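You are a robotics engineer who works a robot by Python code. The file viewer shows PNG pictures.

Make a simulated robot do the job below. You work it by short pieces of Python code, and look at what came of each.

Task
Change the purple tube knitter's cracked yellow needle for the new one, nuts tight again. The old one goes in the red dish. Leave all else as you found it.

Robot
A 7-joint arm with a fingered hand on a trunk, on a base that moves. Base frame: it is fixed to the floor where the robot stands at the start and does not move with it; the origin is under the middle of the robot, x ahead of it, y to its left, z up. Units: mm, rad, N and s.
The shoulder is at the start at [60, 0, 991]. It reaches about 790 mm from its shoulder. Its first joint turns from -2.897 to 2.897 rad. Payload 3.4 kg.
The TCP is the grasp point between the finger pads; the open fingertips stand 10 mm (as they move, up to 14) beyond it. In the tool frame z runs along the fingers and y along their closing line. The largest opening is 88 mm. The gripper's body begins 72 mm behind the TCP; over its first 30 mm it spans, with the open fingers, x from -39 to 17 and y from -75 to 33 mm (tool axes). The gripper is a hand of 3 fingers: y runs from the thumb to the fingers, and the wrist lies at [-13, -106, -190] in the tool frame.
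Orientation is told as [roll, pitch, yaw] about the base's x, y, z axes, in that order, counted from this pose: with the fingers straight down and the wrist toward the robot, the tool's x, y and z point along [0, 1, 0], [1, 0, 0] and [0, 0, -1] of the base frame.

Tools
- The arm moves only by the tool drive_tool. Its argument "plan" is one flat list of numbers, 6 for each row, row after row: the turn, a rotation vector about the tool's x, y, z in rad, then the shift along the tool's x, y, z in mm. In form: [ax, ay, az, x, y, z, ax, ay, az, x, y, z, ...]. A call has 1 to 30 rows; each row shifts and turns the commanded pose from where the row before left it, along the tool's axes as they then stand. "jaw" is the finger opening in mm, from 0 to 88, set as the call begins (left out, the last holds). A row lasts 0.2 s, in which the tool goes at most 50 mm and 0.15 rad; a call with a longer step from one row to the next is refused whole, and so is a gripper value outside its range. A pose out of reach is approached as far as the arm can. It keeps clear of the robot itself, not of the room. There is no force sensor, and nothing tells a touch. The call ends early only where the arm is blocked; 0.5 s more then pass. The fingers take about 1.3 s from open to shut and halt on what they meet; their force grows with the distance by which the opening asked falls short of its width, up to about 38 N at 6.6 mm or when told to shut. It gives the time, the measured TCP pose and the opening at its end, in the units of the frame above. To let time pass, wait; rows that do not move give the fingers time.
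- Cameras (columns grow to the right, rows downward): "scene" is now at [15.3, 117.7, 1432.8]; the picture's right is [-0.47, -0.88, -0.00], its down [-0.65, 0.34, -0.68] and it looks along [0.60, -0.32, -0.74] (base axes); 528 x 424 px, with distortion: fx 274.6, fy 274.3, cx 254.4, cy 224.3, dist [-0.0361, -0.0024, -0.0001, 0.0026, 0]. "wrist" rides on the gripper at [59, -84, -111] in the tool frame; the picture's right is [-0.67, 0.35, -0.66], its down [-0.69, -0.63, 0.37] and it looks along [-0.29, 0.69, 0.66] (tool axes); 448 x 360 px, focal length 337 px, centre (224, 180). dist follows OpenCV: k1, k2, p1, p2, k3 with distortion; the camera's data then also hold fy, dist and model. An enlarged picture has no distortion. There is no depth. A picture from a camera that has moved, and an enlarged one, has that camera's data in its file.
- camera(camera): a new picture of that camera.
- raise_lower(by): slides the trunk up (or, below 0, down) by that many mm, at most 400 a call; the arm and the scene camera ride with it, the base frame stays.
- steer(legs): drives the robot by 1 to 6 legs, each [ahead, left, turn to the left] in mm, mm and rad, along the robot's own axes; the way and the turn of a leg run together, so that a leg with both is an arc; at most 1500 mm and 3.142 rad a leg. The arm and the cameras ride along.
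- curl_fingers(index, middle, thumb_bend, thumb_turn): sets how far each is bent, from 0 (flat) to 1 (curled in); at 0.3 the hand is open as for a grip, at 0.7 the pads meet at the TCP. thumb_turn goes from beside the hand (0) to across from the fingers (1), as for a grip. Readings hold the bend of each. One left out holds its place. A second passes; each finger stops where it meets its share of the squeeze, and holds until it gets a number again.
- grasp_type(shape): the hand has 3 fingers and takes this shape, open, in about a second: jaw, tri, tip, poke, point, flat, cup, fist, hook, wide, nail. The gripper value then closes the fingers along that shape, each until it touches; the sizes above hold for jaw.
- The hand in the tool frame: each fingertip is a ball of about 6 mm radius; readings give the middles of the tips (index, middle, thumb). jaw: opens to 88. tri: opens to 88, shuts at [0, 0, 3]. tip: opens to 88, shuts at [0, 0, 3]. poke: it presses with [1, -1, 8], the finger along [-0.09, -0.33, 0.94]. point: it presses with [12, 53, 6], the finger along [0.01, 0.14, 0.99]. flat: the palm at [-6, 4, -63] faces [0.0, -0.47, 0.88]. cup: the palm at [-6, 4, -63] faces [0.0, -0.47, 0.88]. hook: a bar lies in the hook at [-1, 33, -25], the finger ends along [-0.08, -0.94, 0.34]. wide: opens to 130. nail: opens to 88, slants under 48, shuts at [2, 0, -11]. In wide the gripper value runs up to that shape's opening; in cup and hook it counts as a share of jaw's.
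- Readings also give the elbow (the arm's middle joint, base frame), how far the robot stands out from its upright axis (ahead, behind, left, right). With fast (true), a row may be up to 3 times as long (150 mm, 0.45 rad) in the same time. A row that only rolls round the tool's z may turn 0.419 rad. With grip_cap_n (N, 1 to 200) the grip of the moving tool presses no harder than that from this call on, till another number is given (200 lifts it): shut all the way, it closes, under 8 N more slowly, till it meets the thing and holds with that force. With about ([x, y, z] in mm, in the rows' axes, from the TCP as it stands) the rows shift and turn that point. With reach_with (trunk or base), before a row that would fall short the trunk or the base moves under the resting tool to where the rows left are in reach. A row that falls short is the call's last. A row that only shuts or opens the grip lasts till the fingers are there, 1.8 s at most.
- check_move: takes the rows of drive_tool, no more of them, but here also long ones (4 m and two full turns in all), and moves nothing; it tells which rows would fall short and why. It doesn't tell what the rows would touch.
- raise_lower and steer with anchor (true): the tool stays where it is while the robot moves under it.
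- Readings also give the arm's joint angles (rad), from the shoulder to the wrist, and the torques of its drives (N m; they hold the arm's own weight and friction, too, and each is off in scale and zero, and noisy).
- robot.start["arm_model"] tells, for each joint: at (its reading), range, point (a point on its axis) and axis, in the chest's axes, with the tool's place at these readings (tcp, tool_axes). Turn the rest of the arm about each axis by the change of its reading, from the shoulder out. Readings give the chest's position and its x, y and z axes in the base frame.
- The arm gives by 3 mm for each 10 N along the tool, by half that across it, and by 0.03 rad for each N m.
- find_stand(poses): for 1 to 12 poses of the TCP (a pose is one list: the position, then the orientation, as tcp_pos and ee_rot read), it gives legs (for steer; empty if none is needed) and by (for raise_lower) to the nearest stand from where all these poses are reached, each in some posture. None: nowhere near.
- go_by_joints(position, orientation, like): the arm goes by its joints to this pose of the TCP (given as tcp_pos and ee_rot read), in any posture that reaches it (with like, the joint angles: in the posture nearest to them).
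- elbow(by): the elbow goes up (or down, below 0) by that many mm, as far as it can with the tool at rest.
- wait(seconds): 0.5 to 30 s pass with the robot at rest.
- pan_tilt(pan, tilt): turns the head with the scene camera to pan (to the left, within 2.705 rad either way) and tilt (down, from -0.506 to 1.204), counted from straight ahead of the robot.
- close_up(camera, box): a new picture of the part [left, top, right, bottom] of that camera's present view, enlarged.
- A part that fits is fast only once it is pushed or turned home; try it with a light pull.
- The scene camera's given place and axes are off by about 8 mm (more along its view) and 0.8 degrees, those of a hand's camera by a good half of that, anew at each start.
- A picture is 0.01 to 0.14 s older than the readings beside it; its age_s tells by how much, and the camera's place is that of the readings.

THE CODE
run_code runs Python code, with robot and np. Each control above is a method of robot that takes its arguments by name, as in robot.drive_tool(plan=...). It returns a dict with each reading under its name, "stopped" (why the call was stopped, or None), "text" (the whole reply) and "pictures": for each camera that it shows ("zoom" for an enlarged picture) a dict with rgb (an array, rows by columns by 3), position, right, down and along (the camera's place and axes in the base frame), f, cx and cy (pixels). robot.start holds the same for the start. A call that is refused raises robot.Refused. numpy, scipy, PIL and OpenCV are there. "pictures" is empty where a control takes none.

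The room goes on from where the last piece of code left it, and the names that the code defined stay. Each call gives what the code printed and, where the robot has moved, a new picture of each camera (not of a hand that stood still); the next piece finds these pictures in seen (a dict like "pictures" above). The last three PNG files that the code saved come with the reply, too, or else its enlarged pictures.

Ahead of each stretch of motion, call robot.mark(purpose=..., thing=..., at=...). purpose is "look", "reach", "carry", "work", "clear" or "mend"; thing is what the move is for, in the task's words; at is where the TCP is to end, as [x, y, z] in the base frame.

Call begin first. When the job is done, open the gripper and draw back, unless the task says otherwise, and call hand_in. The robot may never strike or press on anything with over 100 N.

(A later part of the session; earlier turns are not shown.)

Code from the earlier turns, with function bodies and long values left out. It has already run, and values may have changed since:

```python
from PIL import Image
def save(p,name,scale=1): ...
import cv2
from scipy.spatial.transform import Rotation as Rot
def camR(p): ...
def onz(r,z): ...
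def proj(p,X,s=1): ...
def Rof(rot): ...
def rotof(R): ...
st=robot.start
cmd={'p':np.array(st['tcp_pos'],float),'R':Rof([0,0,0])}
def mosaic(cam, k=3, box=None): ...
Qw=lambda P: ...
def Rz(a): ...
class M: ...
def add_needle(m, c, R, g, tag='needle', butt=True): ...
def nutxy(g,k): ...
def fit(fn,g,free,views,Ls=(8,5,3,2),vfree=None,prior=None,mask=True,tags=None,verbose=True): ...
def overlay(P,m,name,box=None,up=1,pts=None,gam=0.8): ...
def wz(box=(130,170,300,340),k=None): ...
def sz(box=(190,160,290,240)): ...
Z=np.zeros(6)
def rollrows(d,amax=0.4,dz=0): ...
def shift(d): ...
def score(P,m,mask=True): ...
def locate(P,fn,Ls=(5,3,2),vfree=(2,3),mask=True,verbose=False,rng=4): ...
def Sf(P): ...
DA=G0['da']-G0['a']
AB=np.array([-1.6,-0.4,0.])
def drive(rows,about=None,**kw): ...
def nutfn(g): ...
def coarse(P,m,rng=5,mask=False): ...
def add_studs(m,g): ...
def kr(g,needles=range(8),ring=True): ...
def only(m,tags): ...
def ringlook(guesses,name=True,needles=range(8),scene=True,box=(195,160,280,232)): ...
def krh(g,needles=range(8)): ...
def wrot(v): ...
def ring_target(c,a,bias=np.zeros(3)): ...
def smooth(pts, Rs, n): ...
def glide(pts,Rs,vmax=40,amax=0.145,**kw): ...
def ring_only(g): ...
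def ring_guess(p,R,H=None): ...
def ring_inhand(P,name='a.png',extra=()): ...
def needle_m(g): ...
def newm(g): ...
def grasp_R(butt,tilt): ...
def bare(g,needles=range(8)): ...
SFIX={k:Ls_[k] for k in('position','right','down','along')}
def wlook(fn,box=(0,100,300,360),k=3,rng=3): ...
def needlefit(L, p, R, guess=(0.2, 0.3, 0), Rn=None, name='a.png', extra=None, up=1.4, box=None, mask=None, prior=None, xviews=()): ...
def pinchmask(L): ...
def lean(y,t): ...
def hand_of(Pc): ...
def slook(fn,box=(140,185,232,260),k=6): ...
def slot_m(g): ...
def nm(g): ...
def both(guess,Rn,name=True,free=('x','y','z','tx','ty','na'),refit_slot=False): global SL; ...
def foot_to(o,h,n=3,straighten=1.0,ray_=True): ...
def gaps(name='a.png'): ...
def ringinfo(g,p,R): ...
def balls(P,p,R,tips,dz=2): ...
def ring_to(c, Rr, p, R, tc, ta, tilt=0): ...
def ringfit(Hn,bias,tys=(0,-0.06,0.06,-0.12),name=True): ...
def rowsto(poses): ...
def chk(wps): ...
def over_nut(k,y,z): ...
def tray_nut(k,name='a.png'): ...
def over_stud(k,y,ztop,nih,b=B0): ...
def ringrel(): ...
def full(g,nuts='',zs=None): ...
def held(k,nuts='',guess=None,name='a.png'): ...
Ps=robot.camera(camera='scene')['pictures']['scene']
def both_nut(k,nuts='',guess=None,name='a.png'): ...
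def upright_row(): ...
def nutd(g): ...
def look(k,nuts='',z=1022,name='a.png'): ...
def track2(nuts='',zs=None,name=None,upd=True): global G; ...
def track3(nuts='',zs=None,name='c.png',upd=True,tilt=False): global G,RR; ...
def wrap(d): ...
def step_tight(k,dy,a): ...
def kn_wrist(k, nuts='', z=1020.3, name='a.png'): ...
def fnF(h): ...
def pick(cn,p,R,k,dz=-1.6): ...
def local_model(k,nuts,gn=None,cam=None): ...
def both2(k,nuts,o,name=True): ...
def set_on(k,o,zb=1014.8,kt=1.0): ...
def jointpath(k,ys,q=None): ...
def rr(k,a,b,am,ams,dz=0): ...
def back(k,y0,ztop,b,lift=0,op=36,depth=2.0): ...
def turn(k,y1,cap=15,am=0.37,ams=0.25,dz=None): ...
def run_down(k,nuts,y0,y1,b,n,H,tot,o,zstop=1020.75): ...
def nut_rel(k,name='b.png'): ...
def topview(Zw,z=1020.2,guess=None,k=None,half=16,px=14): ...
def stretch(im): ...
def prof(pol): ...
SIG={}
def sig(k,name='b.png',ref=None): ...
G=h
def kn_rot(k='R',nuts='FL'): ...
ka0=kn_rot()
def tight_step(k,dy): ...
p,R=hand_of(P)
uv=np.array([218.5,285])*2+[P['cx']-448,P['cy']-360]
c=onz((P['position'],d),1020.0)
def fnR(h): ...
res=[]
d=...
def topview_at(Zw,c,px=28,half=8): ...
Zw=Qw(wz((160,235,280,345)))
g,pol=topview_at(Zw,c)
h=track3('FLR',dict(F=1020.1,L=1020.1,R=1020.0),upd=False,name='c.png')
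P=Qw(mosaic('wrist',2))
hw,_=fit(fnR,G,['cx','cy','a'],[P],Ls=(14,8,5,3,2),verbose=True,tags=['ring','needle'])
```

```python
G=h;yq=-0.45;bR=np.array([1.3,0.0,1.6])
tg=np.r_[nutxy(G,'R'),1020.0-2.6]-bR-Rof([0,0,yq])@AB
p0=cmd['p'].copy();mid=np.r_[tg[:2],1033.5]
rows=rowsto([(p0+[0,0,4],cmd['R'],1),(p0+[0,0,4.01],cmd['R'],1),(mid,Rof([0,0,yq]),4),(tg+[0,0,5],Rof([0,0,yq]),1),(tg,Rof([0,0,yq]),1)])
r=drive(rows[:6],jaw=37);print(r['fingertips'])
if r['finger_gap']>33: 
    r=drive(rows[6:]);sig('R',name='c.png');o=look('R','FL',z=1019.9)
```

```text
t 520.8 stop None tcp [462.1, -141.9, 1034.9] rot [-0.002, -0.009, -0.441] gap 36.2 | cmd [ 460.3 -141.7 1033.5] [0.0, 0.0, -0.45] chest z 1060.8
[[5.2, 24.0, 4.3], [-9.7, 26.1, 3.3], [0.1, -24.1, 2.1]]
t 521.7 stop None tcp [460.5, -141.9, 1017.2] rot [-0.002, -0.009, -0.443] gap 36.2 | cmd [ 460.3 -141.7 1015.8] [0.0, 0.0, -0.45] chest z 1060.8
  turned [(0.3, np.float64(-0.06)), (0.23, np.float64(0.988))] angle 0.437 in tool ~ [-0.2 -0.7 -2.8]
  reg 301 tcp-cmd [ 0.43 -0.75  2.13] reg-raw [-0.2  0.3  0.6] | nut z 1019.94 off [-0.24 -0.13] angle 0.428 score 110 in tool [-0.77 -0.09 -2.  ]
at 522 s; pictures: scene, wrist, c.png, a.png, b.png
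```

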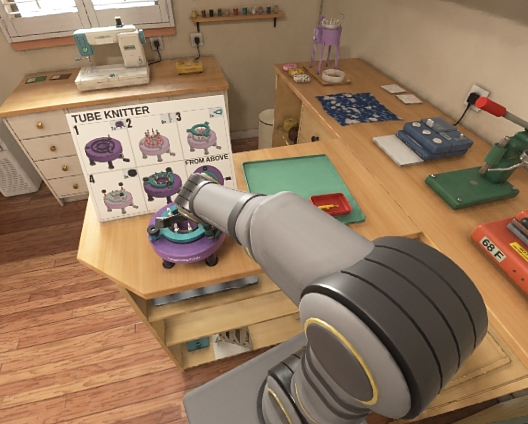

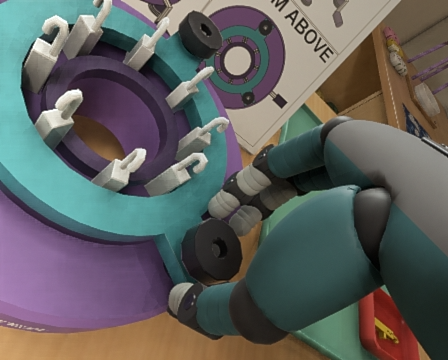

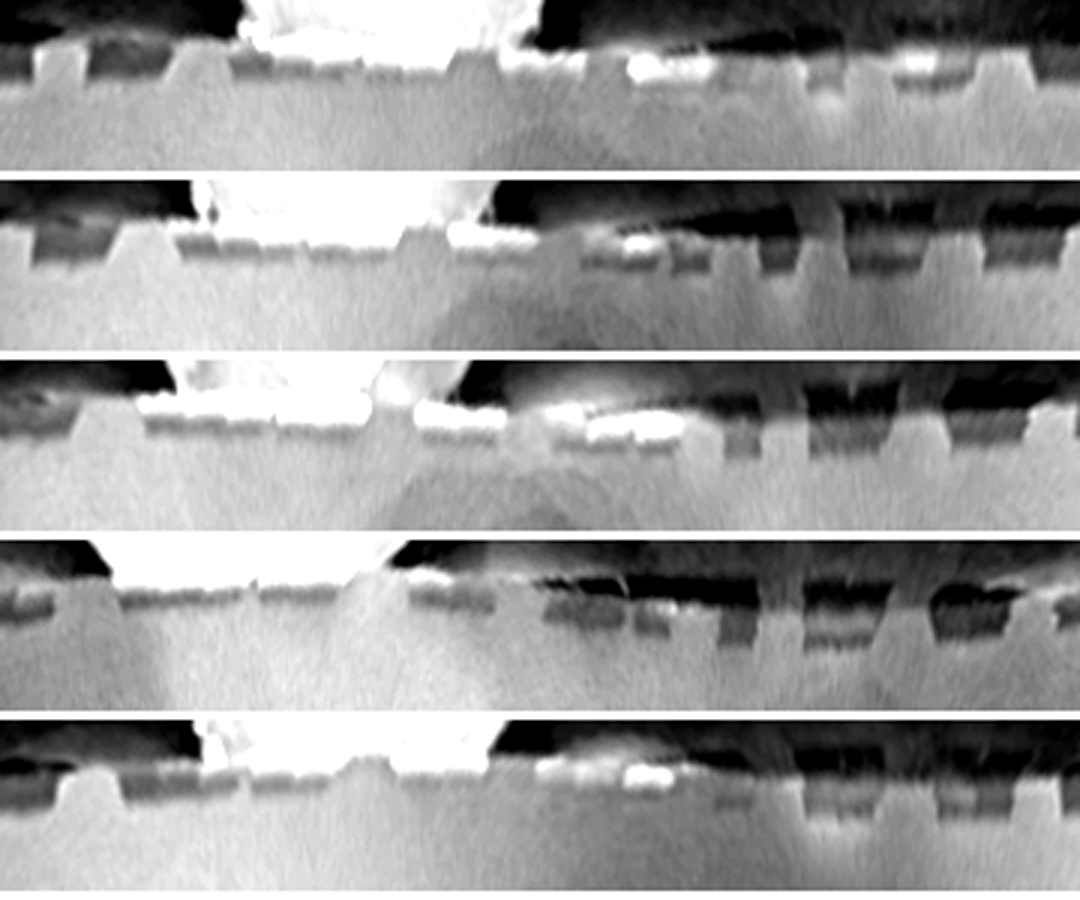

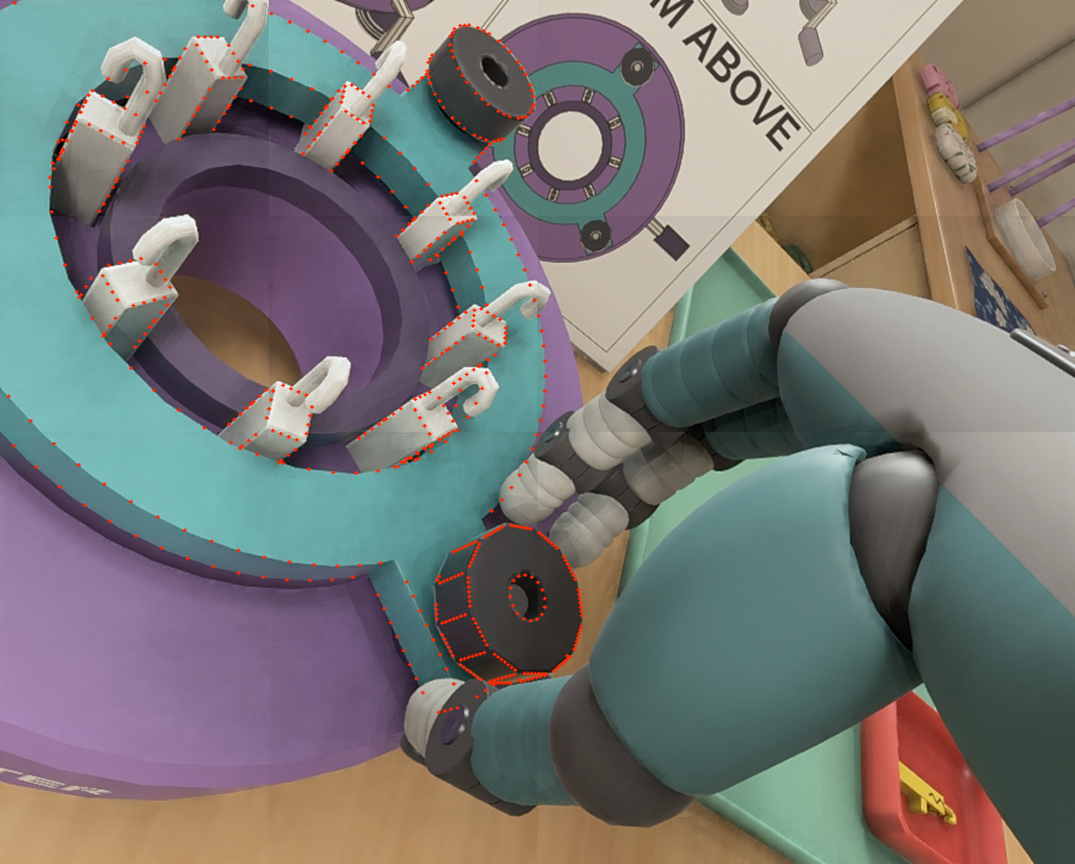

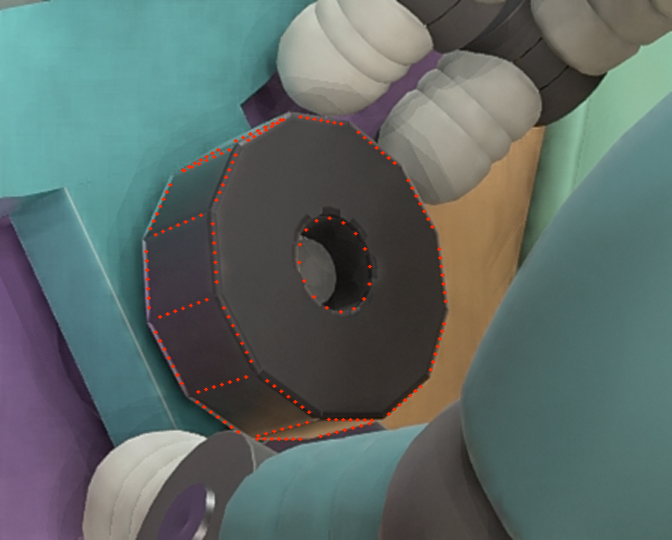

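```python
rel0=(o['a']-G['a'])%(np.pi/6);print('rel',rel0)
robot.mark(purpose='mend',thing='tube knitter',at=[492,-158,1018])
dv=np.array([31.2,-15.1,0])
r=drive([Z+shift([0.3,0.5,-0.6])]+[shift(dv*f) for f in (0.12,0.19,0.19)],jaw=0,grip_cap_n=20);print(r['fingertips'])
def kn_now(s,arange):
    P=Qw(mosaic('wrist',2));res=[]
    for a in arange:
        h=dict(G);h['a']=a;d=s-nutxy(h,'R');h['cx']+=d[0];h['cy']+=d[1]
        h,_=fit(fnR,h,['cx','cy','a'],[P],Ls=(14,8,5,3,2),verbose=False,tags=['ring','needle']);res.append((score(P,fnR(h)),h))
    sc,h=max(res,key=lambda x:x[0]);print(' knitter',round(h['cx'],1),round(h['cy'],1),round(h['a'],3),'score',round(sc));h['da']=h['a']+DA;return h
p,R=hand_of(Qw(wz((160,195,280,305))));G=kn_now((p+R@np.array([-2,-1.5,0]))[:2],np.arange(-0.42,-0.2,0.03))
o=look('R','FL',z=1019.9);print('rel',(o['a']-G['a'])%(np.pi/6),'hand rot in knitter frame',(rotof(o['R'])*1000).round(0),st['ee_rot'])
```

```text
rel 0.30485100464258974
t 523.9 stop None tcp [476.4, -148.2, 1016.2] rot [-0.005, -0.005, -0.444] gap 17.7 | cmd [ 476.2 -148.8 1015.2] [0.0, 0.0, -0.45] chest z 1059.3
[[5.3, 10.7, 2.6], [-9.9, 14.7, 3.3], [-3.5, -18.8, 2.3]]
 knitter 529.3 -99.8 -0.32 score 224
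  reg 248 tcp-cmd [-0.46  0.18  1.72] reg-raw [-0.4  0.3  0.9] | nut z 1020.42 off [0.04 0.02] angle 0.524 score 72 in tool [-5.22 -3.06 -3.48]
rel 0.319532138508707 hand rot in knitter frame [  -6.   -3. -445.] [-0.005, -0.005, -0.444]
at 524 s; pictures: scene, wrist, a.png, b.png
```

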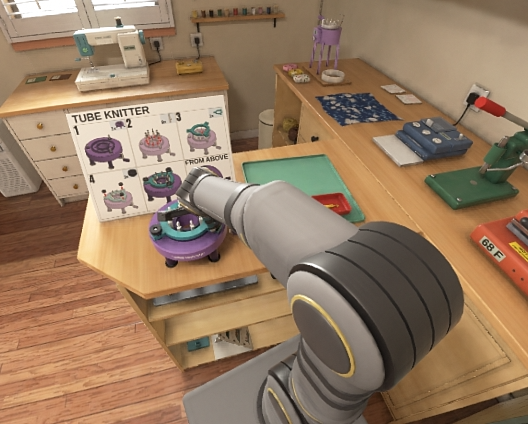

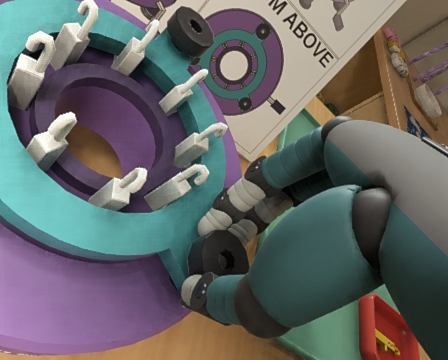

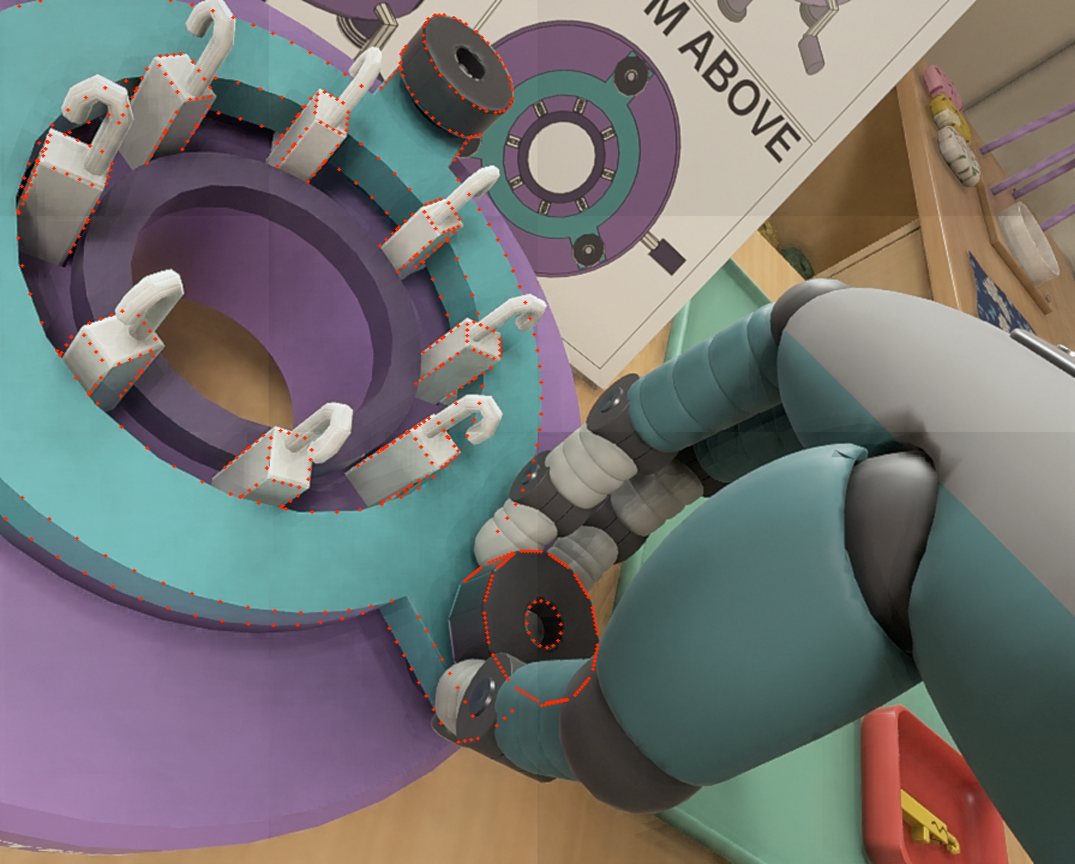

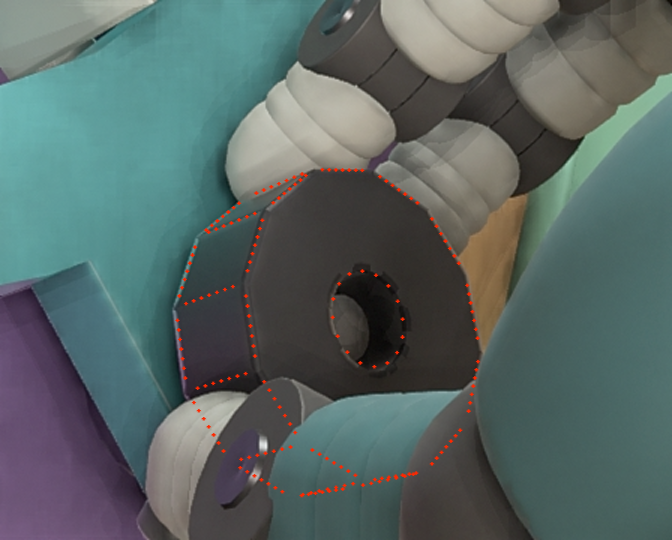

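```python
d=np.array([np.cos(-0.72),np.sin(-0.72),0])*17
pA=cmd['p']+d;rows=[]
R_=cmd['R'].copy()
for f in (0.3,0.4,0.3):
    rv=np.array([0,0,-0.12*f]);rows.append(np.r_[rv,R_.T@(d*f)]);R_=R_@Rot.from_rotvec(rv).as_matrix()
r=drive(rows,about=AB);print(r['fingertips'])
p,R=hand_of(Qw(wz((160,195,280,305))));G=kn_now((p+R@np.array([-3.5,-2.5,0]))[:2],np.arange(-0.32,-0.1,0.03))
o=look('R','FL',z=1019.9);print('rel',(o['a']-G['a'])%(np.pi/6),'hand rot in knitter frame',(rotof(o['R'])*1000).round(0),st['ee_rot'])
```

```text
t 525.1 stop None tcp [490.4, -157.7, 1016.1] rot [-0.006, -0.005, -0.32] gap 15.3 | cmd [ 488.9 -159.9 1015.2] [0.0, 0.0, -0.33] chest z 1061.3
[[4.3, 5.0, 0.8], [-10.4, 12.5, 2.2], [7.9, -4.8, -1.6]]
 knitter 543.4 -107.0 -0.263 score 80
  reg 127 tcp-cmd [3.88 0.48 2.53] reg-raw [1.6 0.4 1.2] | nut z 1019.74 off [-1.43 -0.89] angle 0.414 score 30 in tool [-5.63 -4.73 -2.16]
rel 0.15374208661972644 hand rot in knitter frame [  30.    4. -334.] [-0.006, -0.005, -0.32]
at 525 s; pictures: scene, wrist, a.png, b.png
```

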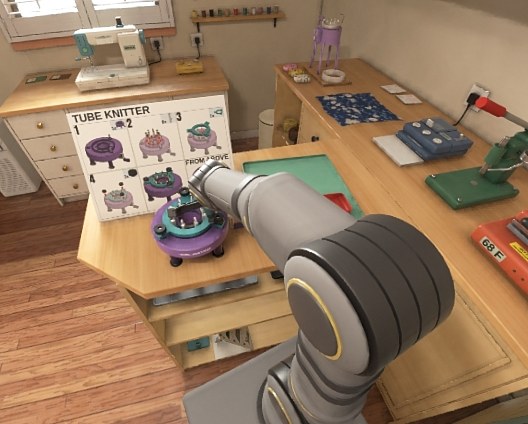

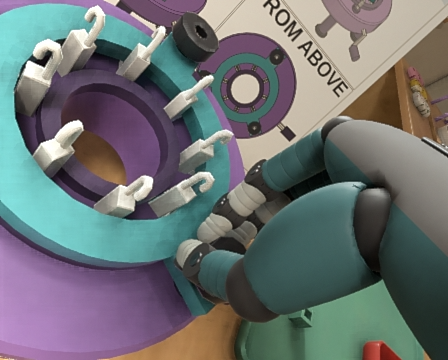

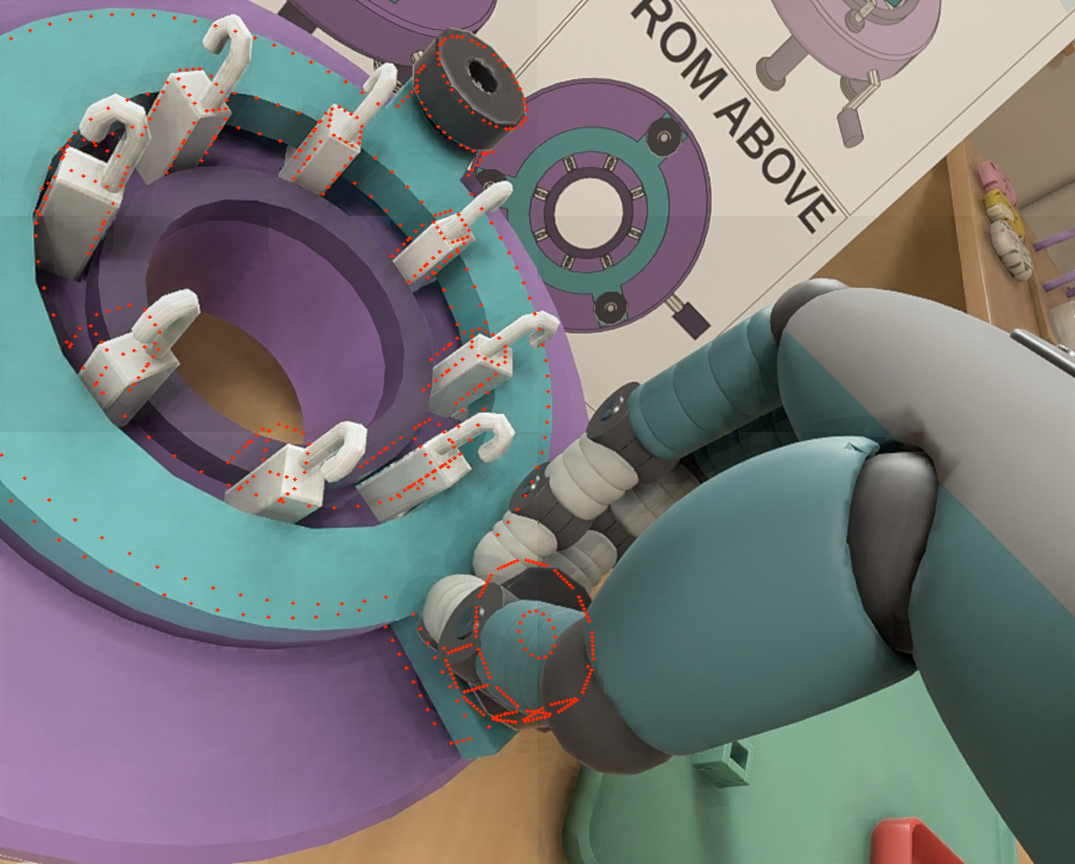

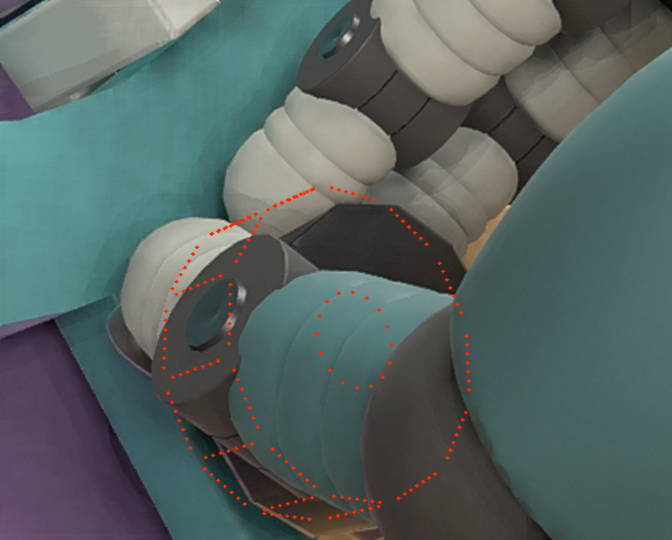

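```python
P=Qw(mosaic('wrist',2));res=[]
S=Sf(mosaic('scene',5,(135,180,238,272)))
for a in np.arange(-0.32,-0.12,0.04):
  for s_ in ([480,-161],[484,-160],[480,-157],[477,-160]):
    h=dict(G);h['a']=a;d=np.array(s_)-nutxy(h,'R');h['cx']+=d[0];h['cy']+=d[1]
    h,_=fit(fnR,h,['cx','cy','a'],[S],Ls=(14,8,5,3,2),verbose=False,tags=['ring','needle']);res.append((score(S,fnR(h)),h))
sc,h=max(res,key=lambda x:x[0]);print(round(sc),h['cx'],h['cy'],h['a']);G=h;G['da']=G['a']+DA
overlay(S,fnR(h),'c.png',up=1.8)
Lw=locate(P if False else mosaic('wrist',2),lambda:full(G,'FL'),Ls=(10,6,3,2),rng=4);p,R=hand_of(Lw);print(score(Lw,full(G,'FL')),p,p-cmd['p'],(rotof(R)*1000).round(0),'nut in tool',R.T@(np.r_[nutxy(G,'R'),1020]-p))
overlay(Lw,fnR(G),'a.png',up=1.2)
```

```text
409 534.7857969261419 -107.4109239972989 -0.2041767316574399
276.4111032656577 [ 489.73 -158.98 1016.55] [0.86 0.87 1.35] [ -11.   -4. -321.] nut in tool [-8.87 -4.52 -3.38]
at 525 s; pictures: c.png, a.png
```

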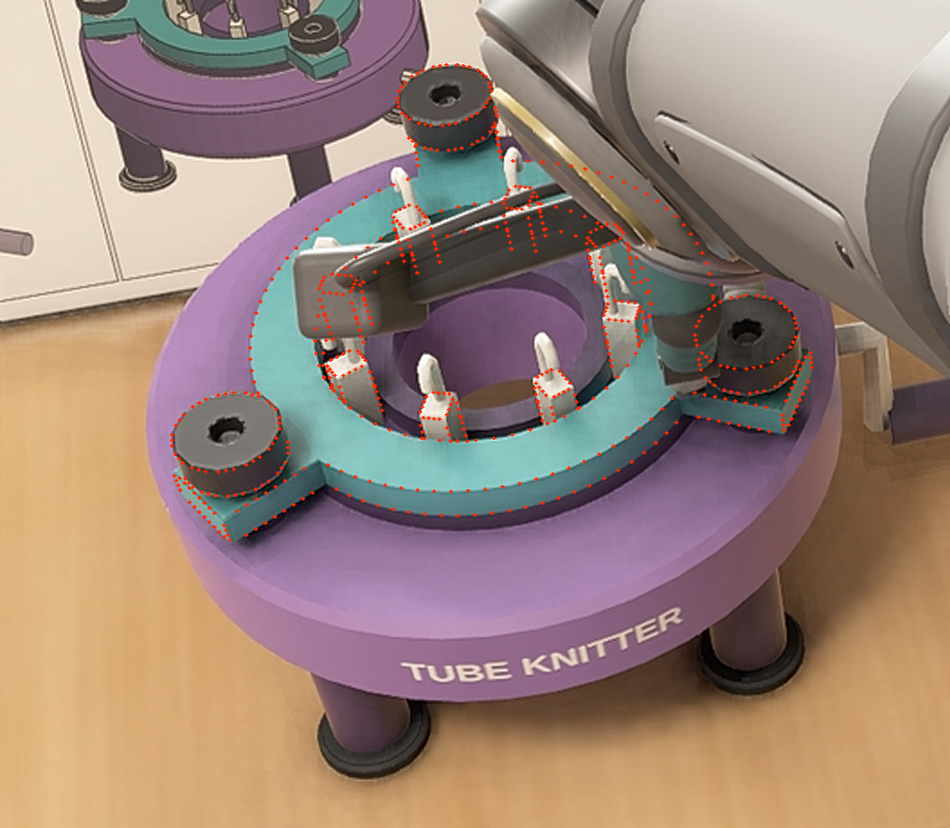

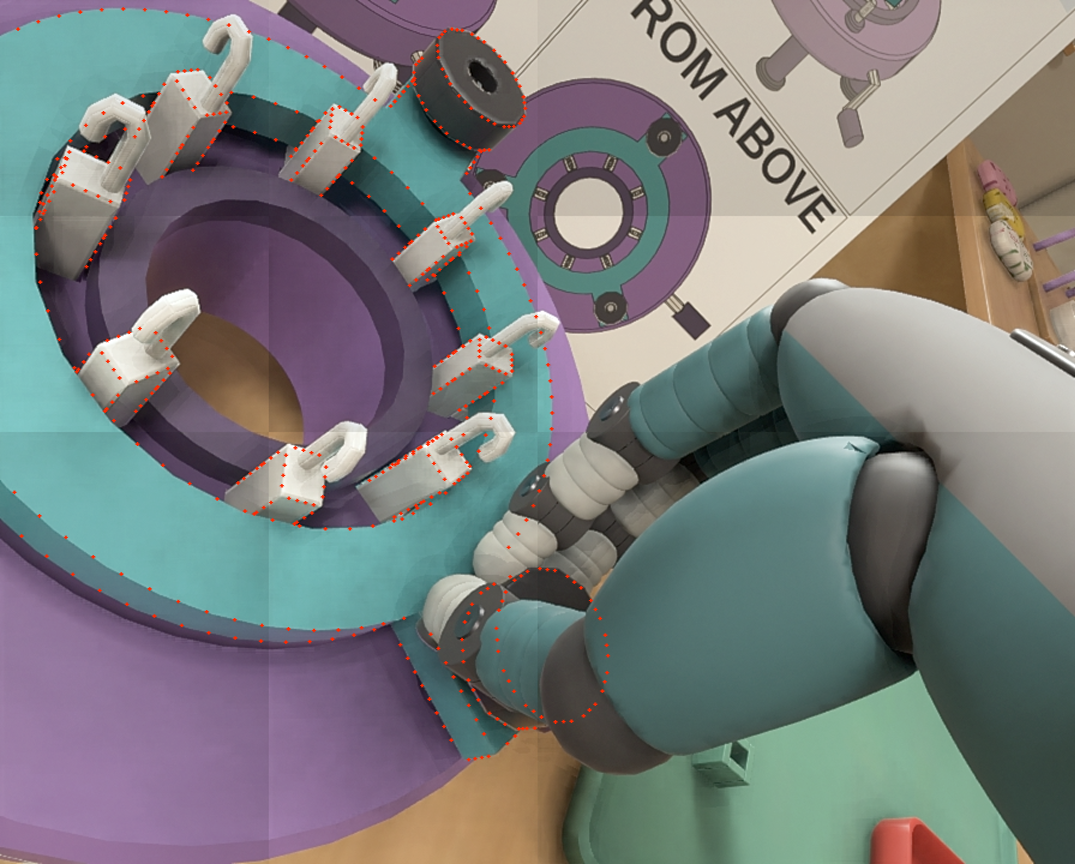

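```python
robot.mark(purpose='clear',thing='nut',at=[400,-270,1130])
Rn_=cmd['R']
r=drive([shift(Rn_@[2.5,0,-3]),shift(Rn_@[0,-1,-9]),shift(Rn_@[-2,-2,-14])],jaw=44);print(r['fingertips'])
h=track3('FLR',dict(F=1020.1,L=1020.1,R=1020.0),upd=True,name=None)
def nut_report(k,Lw,name=None):
    c=np.r_[nutxy(G,k),1020.1];Pw_=robot.camera(camera='wrist')['pictures']['wrist'];Pw_.update({q:Lw[q] for q in SFIX});u=proj(Pw_,np.array([c-[0,0,4]]))[0]
    l_,t_=np.clip(u[0]-42,0,448-84),np.clip(u[1]-38,0,360-76)
    Zw=wz((l_,t_,l_+84,t_+76));Zw.update({q:Lw[q] for q in SFIX});g,pol=topview_at(Zw,c)
    s=nutxy(G,k);o_=Lw['position'];d=np.array([g['x'],g['y'],g['z']])-o_;t=np.dot(s-o_[:2],d[:2])/np.dot(d[:2],d[:2]);c2=o_+t*d
    print(k,'px',u.round(0),'z',round(c2[2],2),'off',(c2[:2]-s).round(2),'angle on knitter',round((g['a']-G['a'])%(np.pi/6),3),'score',round(score(Zw,nutd(g),False)))
    if name: overlay(Zw,nutd(g),name,up=1.3)
    return g,pol
Lw=locate(mosaic('wrist',2),lambda:full(G,'FLR'),Ls=(10,6,3,2),rng=4);print(score(Lw,full(G,'FLR')))
g,pol=nut_report('R',Lw,'b.png');SIG['R'].append((g['a']%(np.pi/6),pol));nut_report('F',Lw)
Image.fromarray(cv2.resize(np.vstack(sum([[stretch(q[1]),np.full((3,360),255,np.uint8)] for q in SIG['R'][-4:]],[])),None,fx=3,fy=3,interpolation=cv2.INTER_CUBIC)).save('c.png')
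overlay(Lw,full(G,'FLR'),'a.png',up=1.2)
```

```text
t 526.4 stop None tcp [487.0, -159.3, 1042.3] rot [-0.006, -0.007, -0.324] gap 44.9 | cmd [ 486.2 -158.4 1041.2] [0.0, 0.0, -0.33] chest z 1060.0
[[5.8, 28.0, 3.3], [-9.6, 27.9, 1.7], [-0.2, -30.0, 2.7]]
 knitter 534.52 -106.63 -0.2078 score 445 moved -0.26 0.78 -0.0036 | ring rel {'dx': 0.138, 'dy': 0.112, 'da': 0.002} {'rz': 1005.2, 'rtx': 0.0, 'rty': 0.0}
328.07815228228844
R px [189. 274.] z 1020.53 off [0.15 0.09] angle on knitter 0.329 score 64
F px [171.  60.] z 1020.17 off [0.   0.02] angle on knitter 0.146 score 98
at 526 s; pictures: scene, wrist, b.png, c.png, a.png
```

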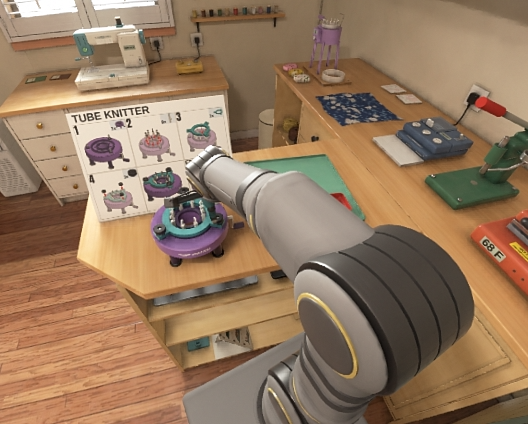

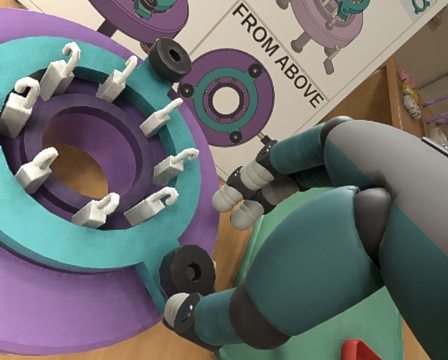

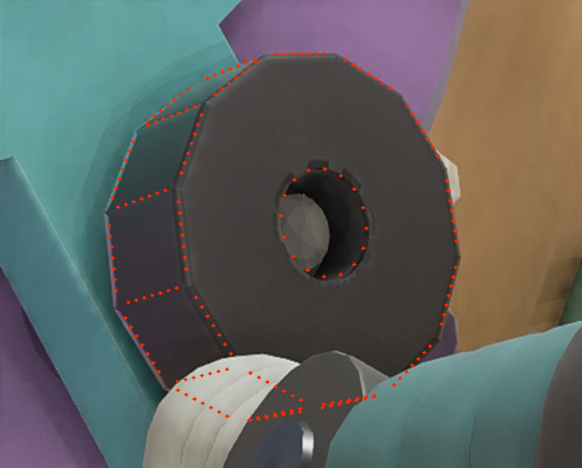

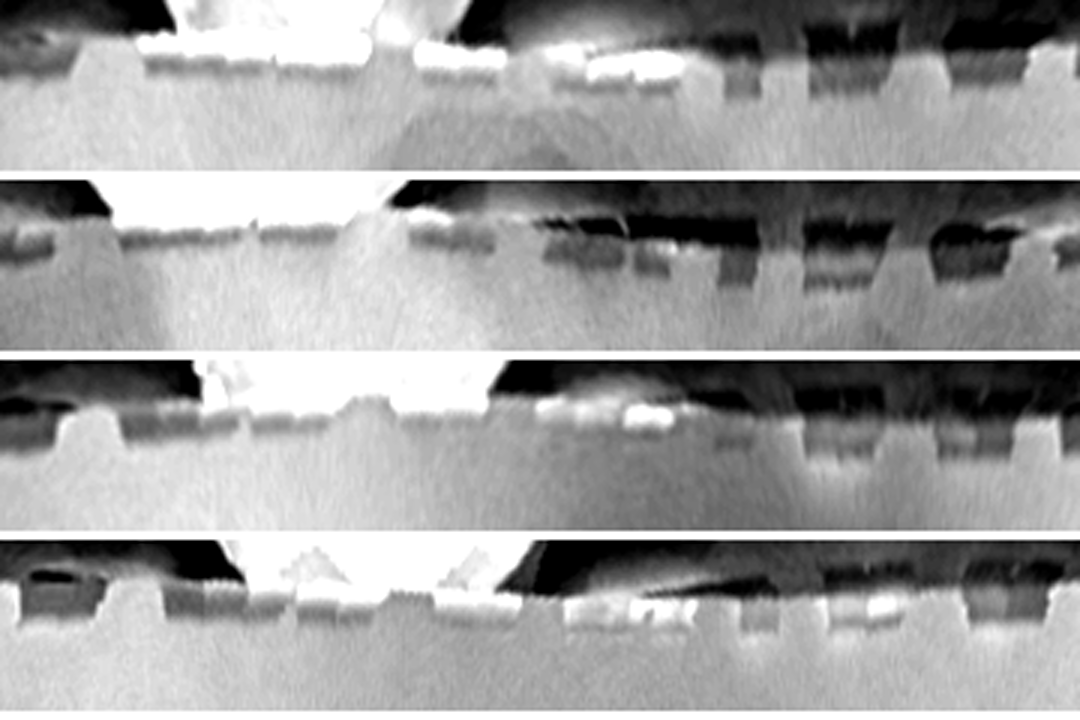

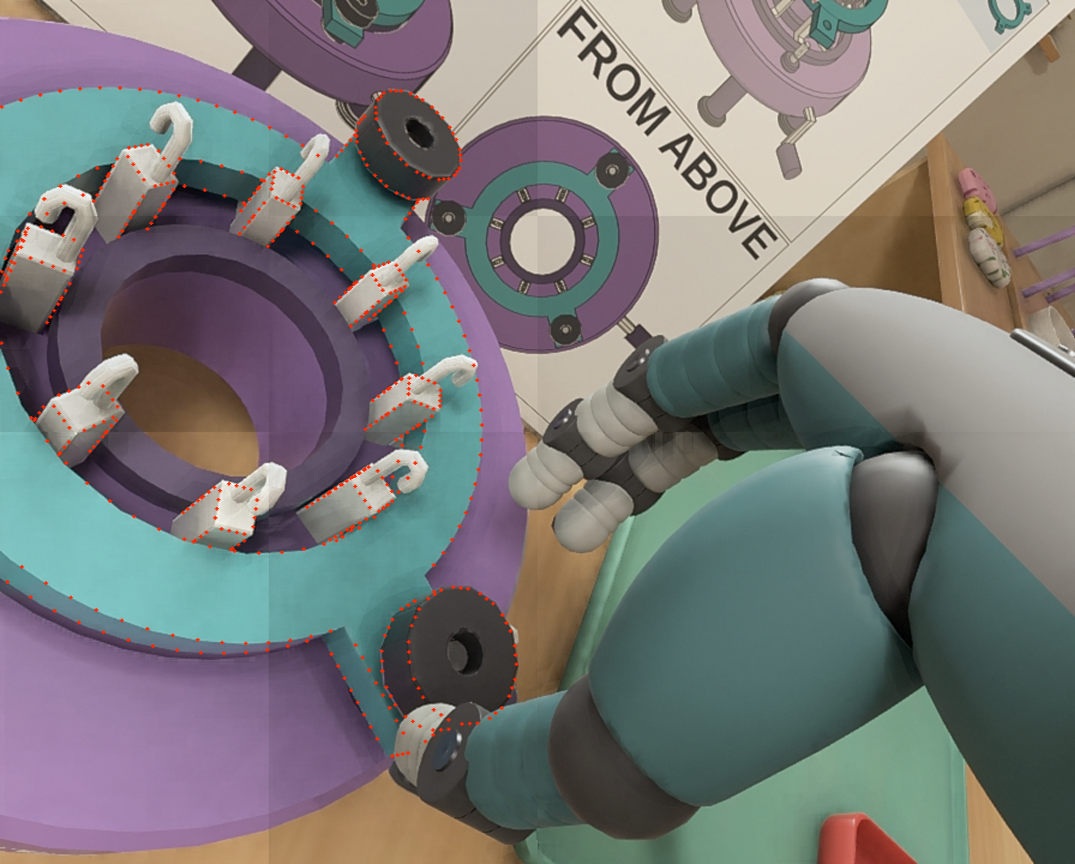

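```python
def scene_nut(k,name=None):
    c=np.r_[nutxy(G,k),1020.1];u=proj(Sf(Ps),np.array([c-[0,0,4]]))[0];out=[]
    for w in (12,16):
        Zs=Sf(sz((u[0]-w,u[1]-w*0.8,u[0]+w,u[1]+w*0.8)));best=None
        for a in np.arange(6)*np.pi/36:
            g,_=fit(nutd,dict(x=c[0],y=c[1],z=c[2],a=a),['x','y','a'],[Zs],Ls=(14,9,6,4),mask=False,verbose=False);sc=score(Zs,nutd(g),False)
            if best is None or sc>best[0]: best=(sc,g)
        out.append((round((best[1]['a']-G['a'])%(np.pi/6),3),round(best[0])))
    if name: overlay(Zs,nutd(best[1]),name,up=1.6)
    print(k,'angle on knitter',out)
scene_nut('L','a.png');scene_nut('F','b.png');scene_nut('R')
for k,s0,e in (('F',0.153,0.146),('R',0.281,0.315),('L',0.177,0.315)): print(k,'turned',round(38*np.pi/6+((s0-e+np.pi/12)%(np.pi/6)-np.pi/12),2))
```

```text
L angle on knitter [(np.float64(0.248), 78), (np.float64(0.261), 72)]
F angle on knitter [(np.float64(0.145), 58), (np.float64(0.117), 59)]
R angle on knitter [(np.float64(0.382), 60), (np.float64(0.371), 61)]
F turned 19.9
R turned 19.86
L turned 19.76
at 526 s; pictures: a.png, b.png
```

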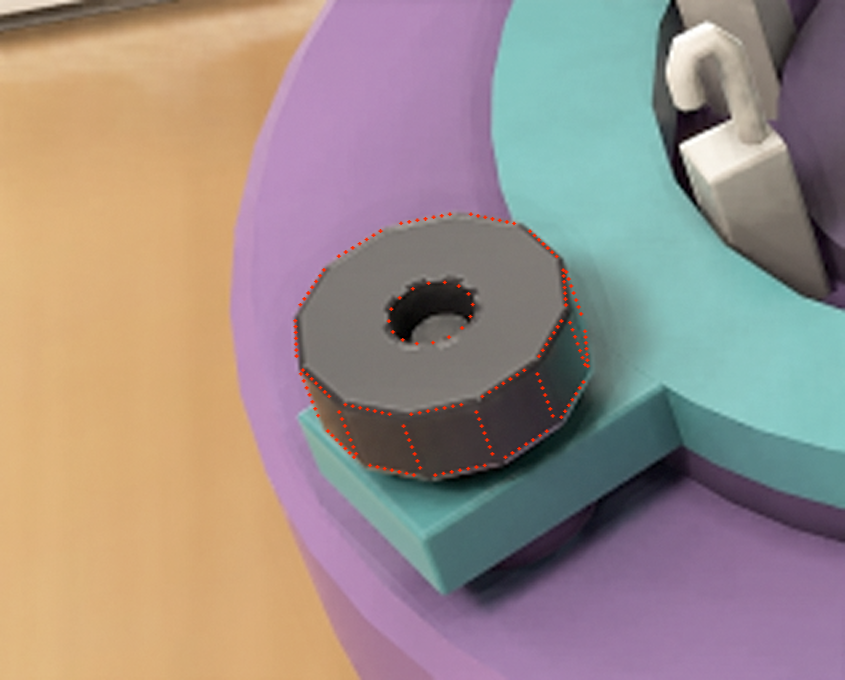

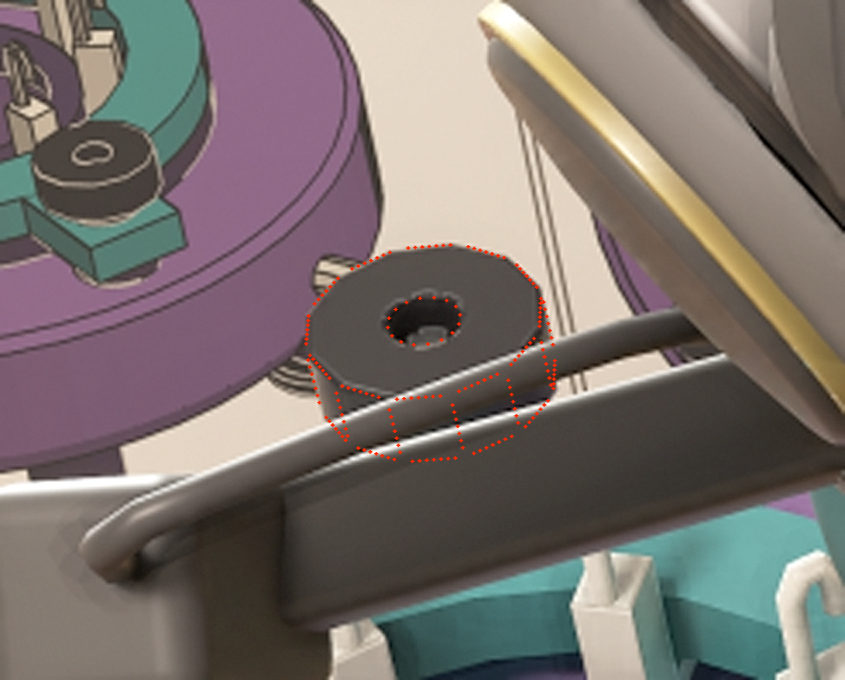

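```python
robot.mark(purpose='clear',thing='tube knitter',at=[400,-270,1130])
p0=cmd['p'].copy();pts=[p0+[-14,-16,40],np.array([400,-270,1128])];Rs=[-0.27,-0.05]
rows=np.array(smooth(pts,Rs,7));print(np.linalg.norm(rows[:,3:],axis=1).round(0),robot.check_move(plan=[float(x) for x in rows.ravel()])['text'])
r=drive(list(rows),jaw=70)
h=track3('FLR',dict(F=1020.1,L=1020.1,R=1020.1),upd=True,name=None)
print('from start: mm',np.hypot(G['cx']-535.7,G['cy']+93.2).round(1),'deg',np.degrees(G['a']+0.072).round(1))
save(sz((130,170,255,275)),'a.png',2)
save(mosaic('wrist',2),'b.png',1.2)
s0=robot.start['pictures']['scene'];Image.fromarray(np.hstack([s0['rgb'],robot.camera(camera='scene')['pictures']['scene']['rgb']])).save('c.png')
```

```text
[11. 24. 31. 34. 38. 27. 13.] every row is in reach
fingertips at the last pose, as now bent (base frame): [[430.0, -267.0, 1127.0], [430.0, -281.0, 1127.0], [372.0, -269.0, 1128.0]]
t 528.4 stop None tcp [402.4, -271.3, 1130.7] rot [-0.005, -0.001, -0.044] gap 67.2 | cmd [ 400. -270. 1128.] [0.0, 0.0, -0.05] chest z 1060.0
 knitter 534.5 -106.51 -0.2079 score 508 moved -0.03 0.13 -0.0001 | ring rel {'dx': 0.152, 'dy': 0.159, 'da': 0.003} {'rz': 1005.2, 'rtx': 0.0, 'rty': 0.0}
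from start: mm 13.4 deg -7.8
at 528 s; pictures: scene, wrist, a.png, b.png, c.png
```

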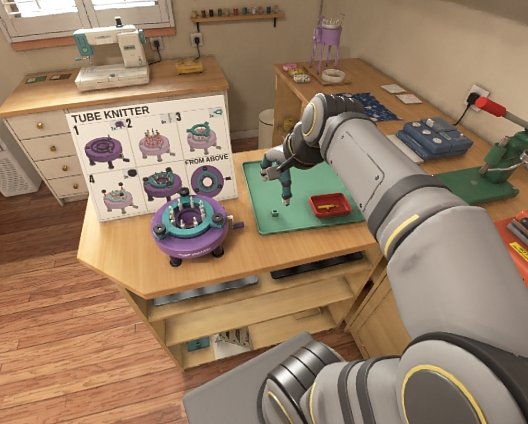

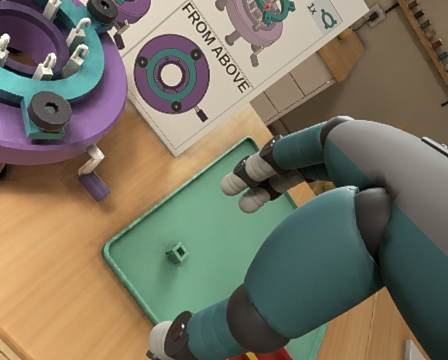

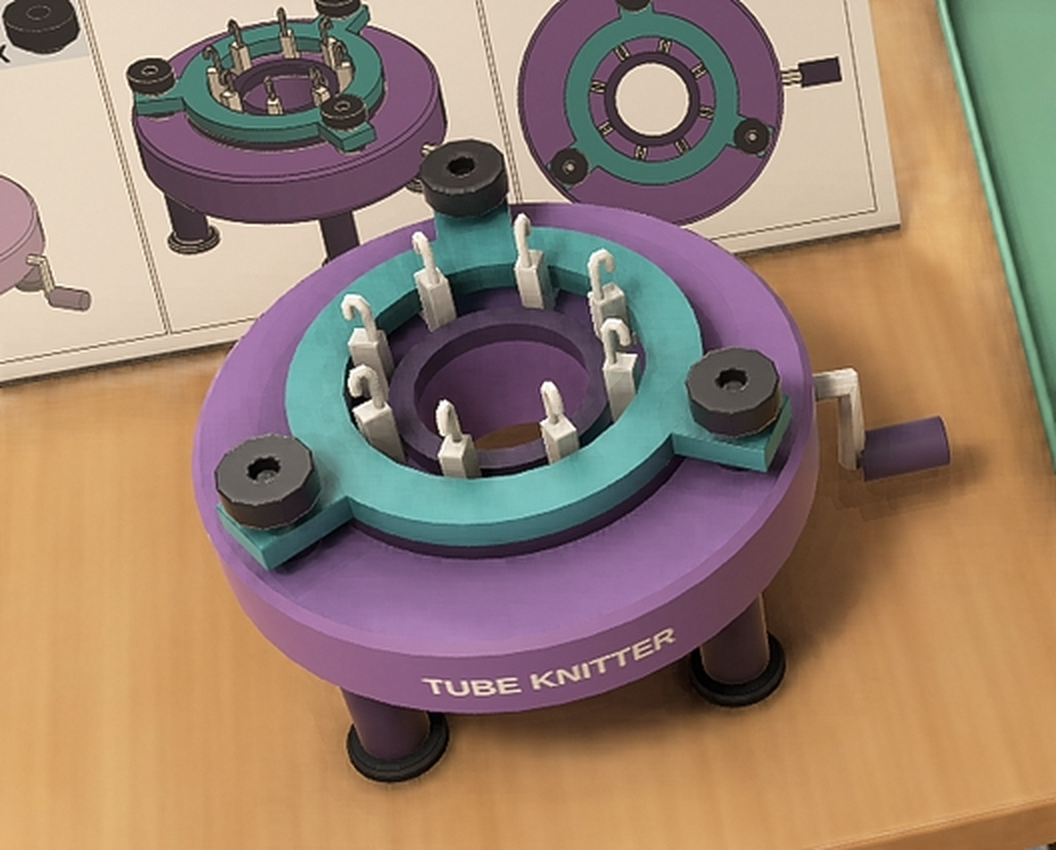

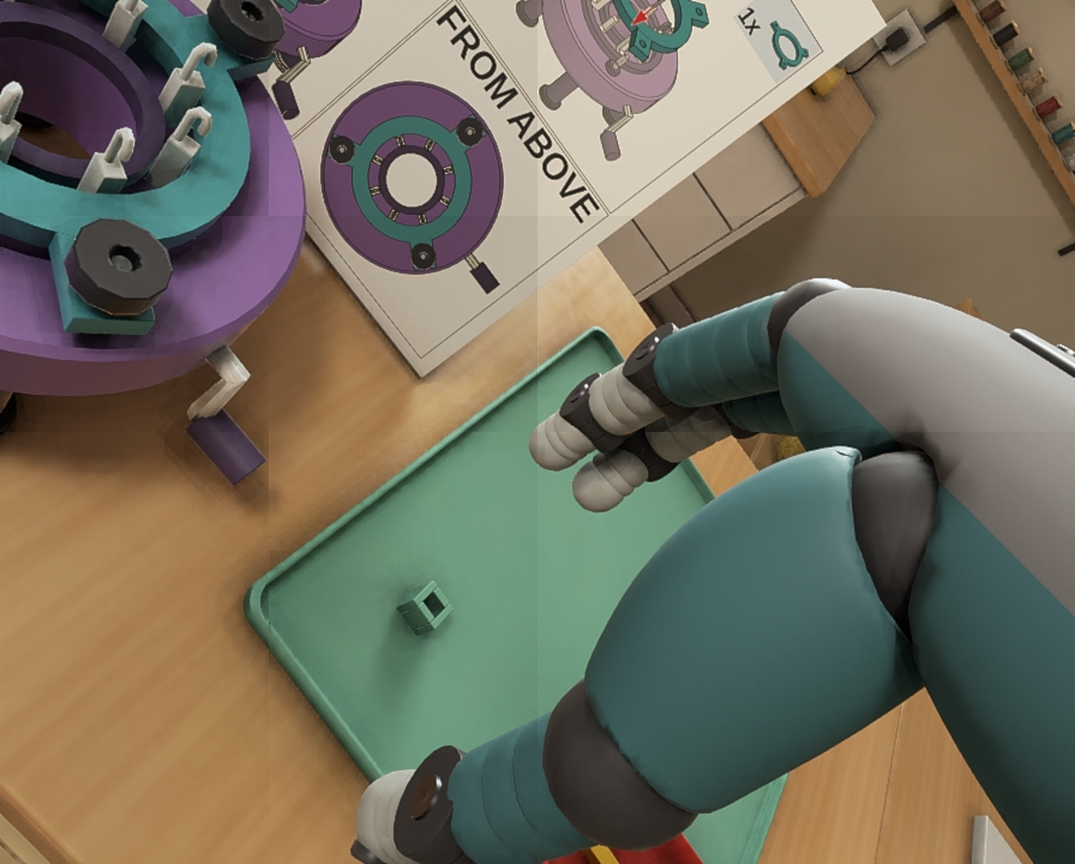

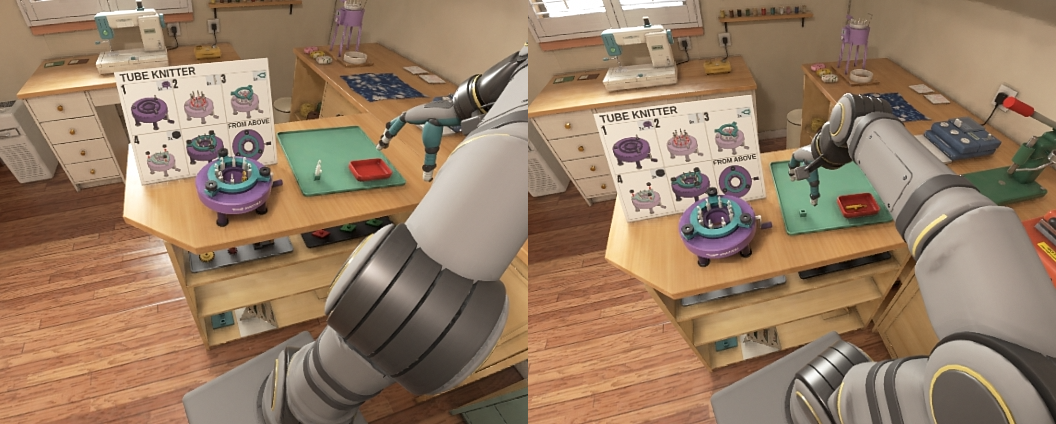

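```python
S=Sf(mosaic('scene',6,(145,185,232,250)))
for i in range(8):
    def fn(g):
        m=M();R_=Rz(G['a']+DA+i*np.pi/4);add_needle(m,np.array([G['cx'],G['cy'],0])+R_@[G['dR'],0,g['dz']],R_,G,'n',butt=False);m.S+=only(kr(dict(G,rx=G['cx'],ry=G['cy'],rz=1005.2,ra=G['a'],rtx=0,rty=0),[j for j in range(8) if j!=i]),['ring']).S;return m
    g,_=fit(fn,dict(dz=G['dz']),['dz'],[S],Ls=(5,3,2),verbose=False);print('needle',i,round(g['dz'],1),end='; ')
print()
for k in 'FLR':
    s=nutxy(G,k);best=None
    for a in np.arange(6)*np.pi/36:
        g,_=fit(nutd,dict(x=s[0],y=s[1],z=1020.1,a=a),['z','a'],[S],Ls=(6,4,2),mask=False,verbose=False);sc=score(S,nutd(g),False)
        if best is None or sc>best[0]: best=(sc,g)
    print(k,'top',round(best[1]['z'],2),'angle on knitter',round((best[1]['a']-G['a'])%(np.pi/6),3))
save(sz((295,180,365,232)),'a.png',1.6)
```

```text
needle 0 1012.4; needle 1 1012.4; needle 2 1012.2; needle 3 1012.8; needle 4 1012.9; needle 5 1012.9; needle 6 1012.6; needle 7 1012.6; 
F top 1020.15 angle on knitter 0.271
L top 1020.38 angle on knitter 0.397
R top 1020.75 angle on knitter 0.259
at 528 s; pictures: a.png
```

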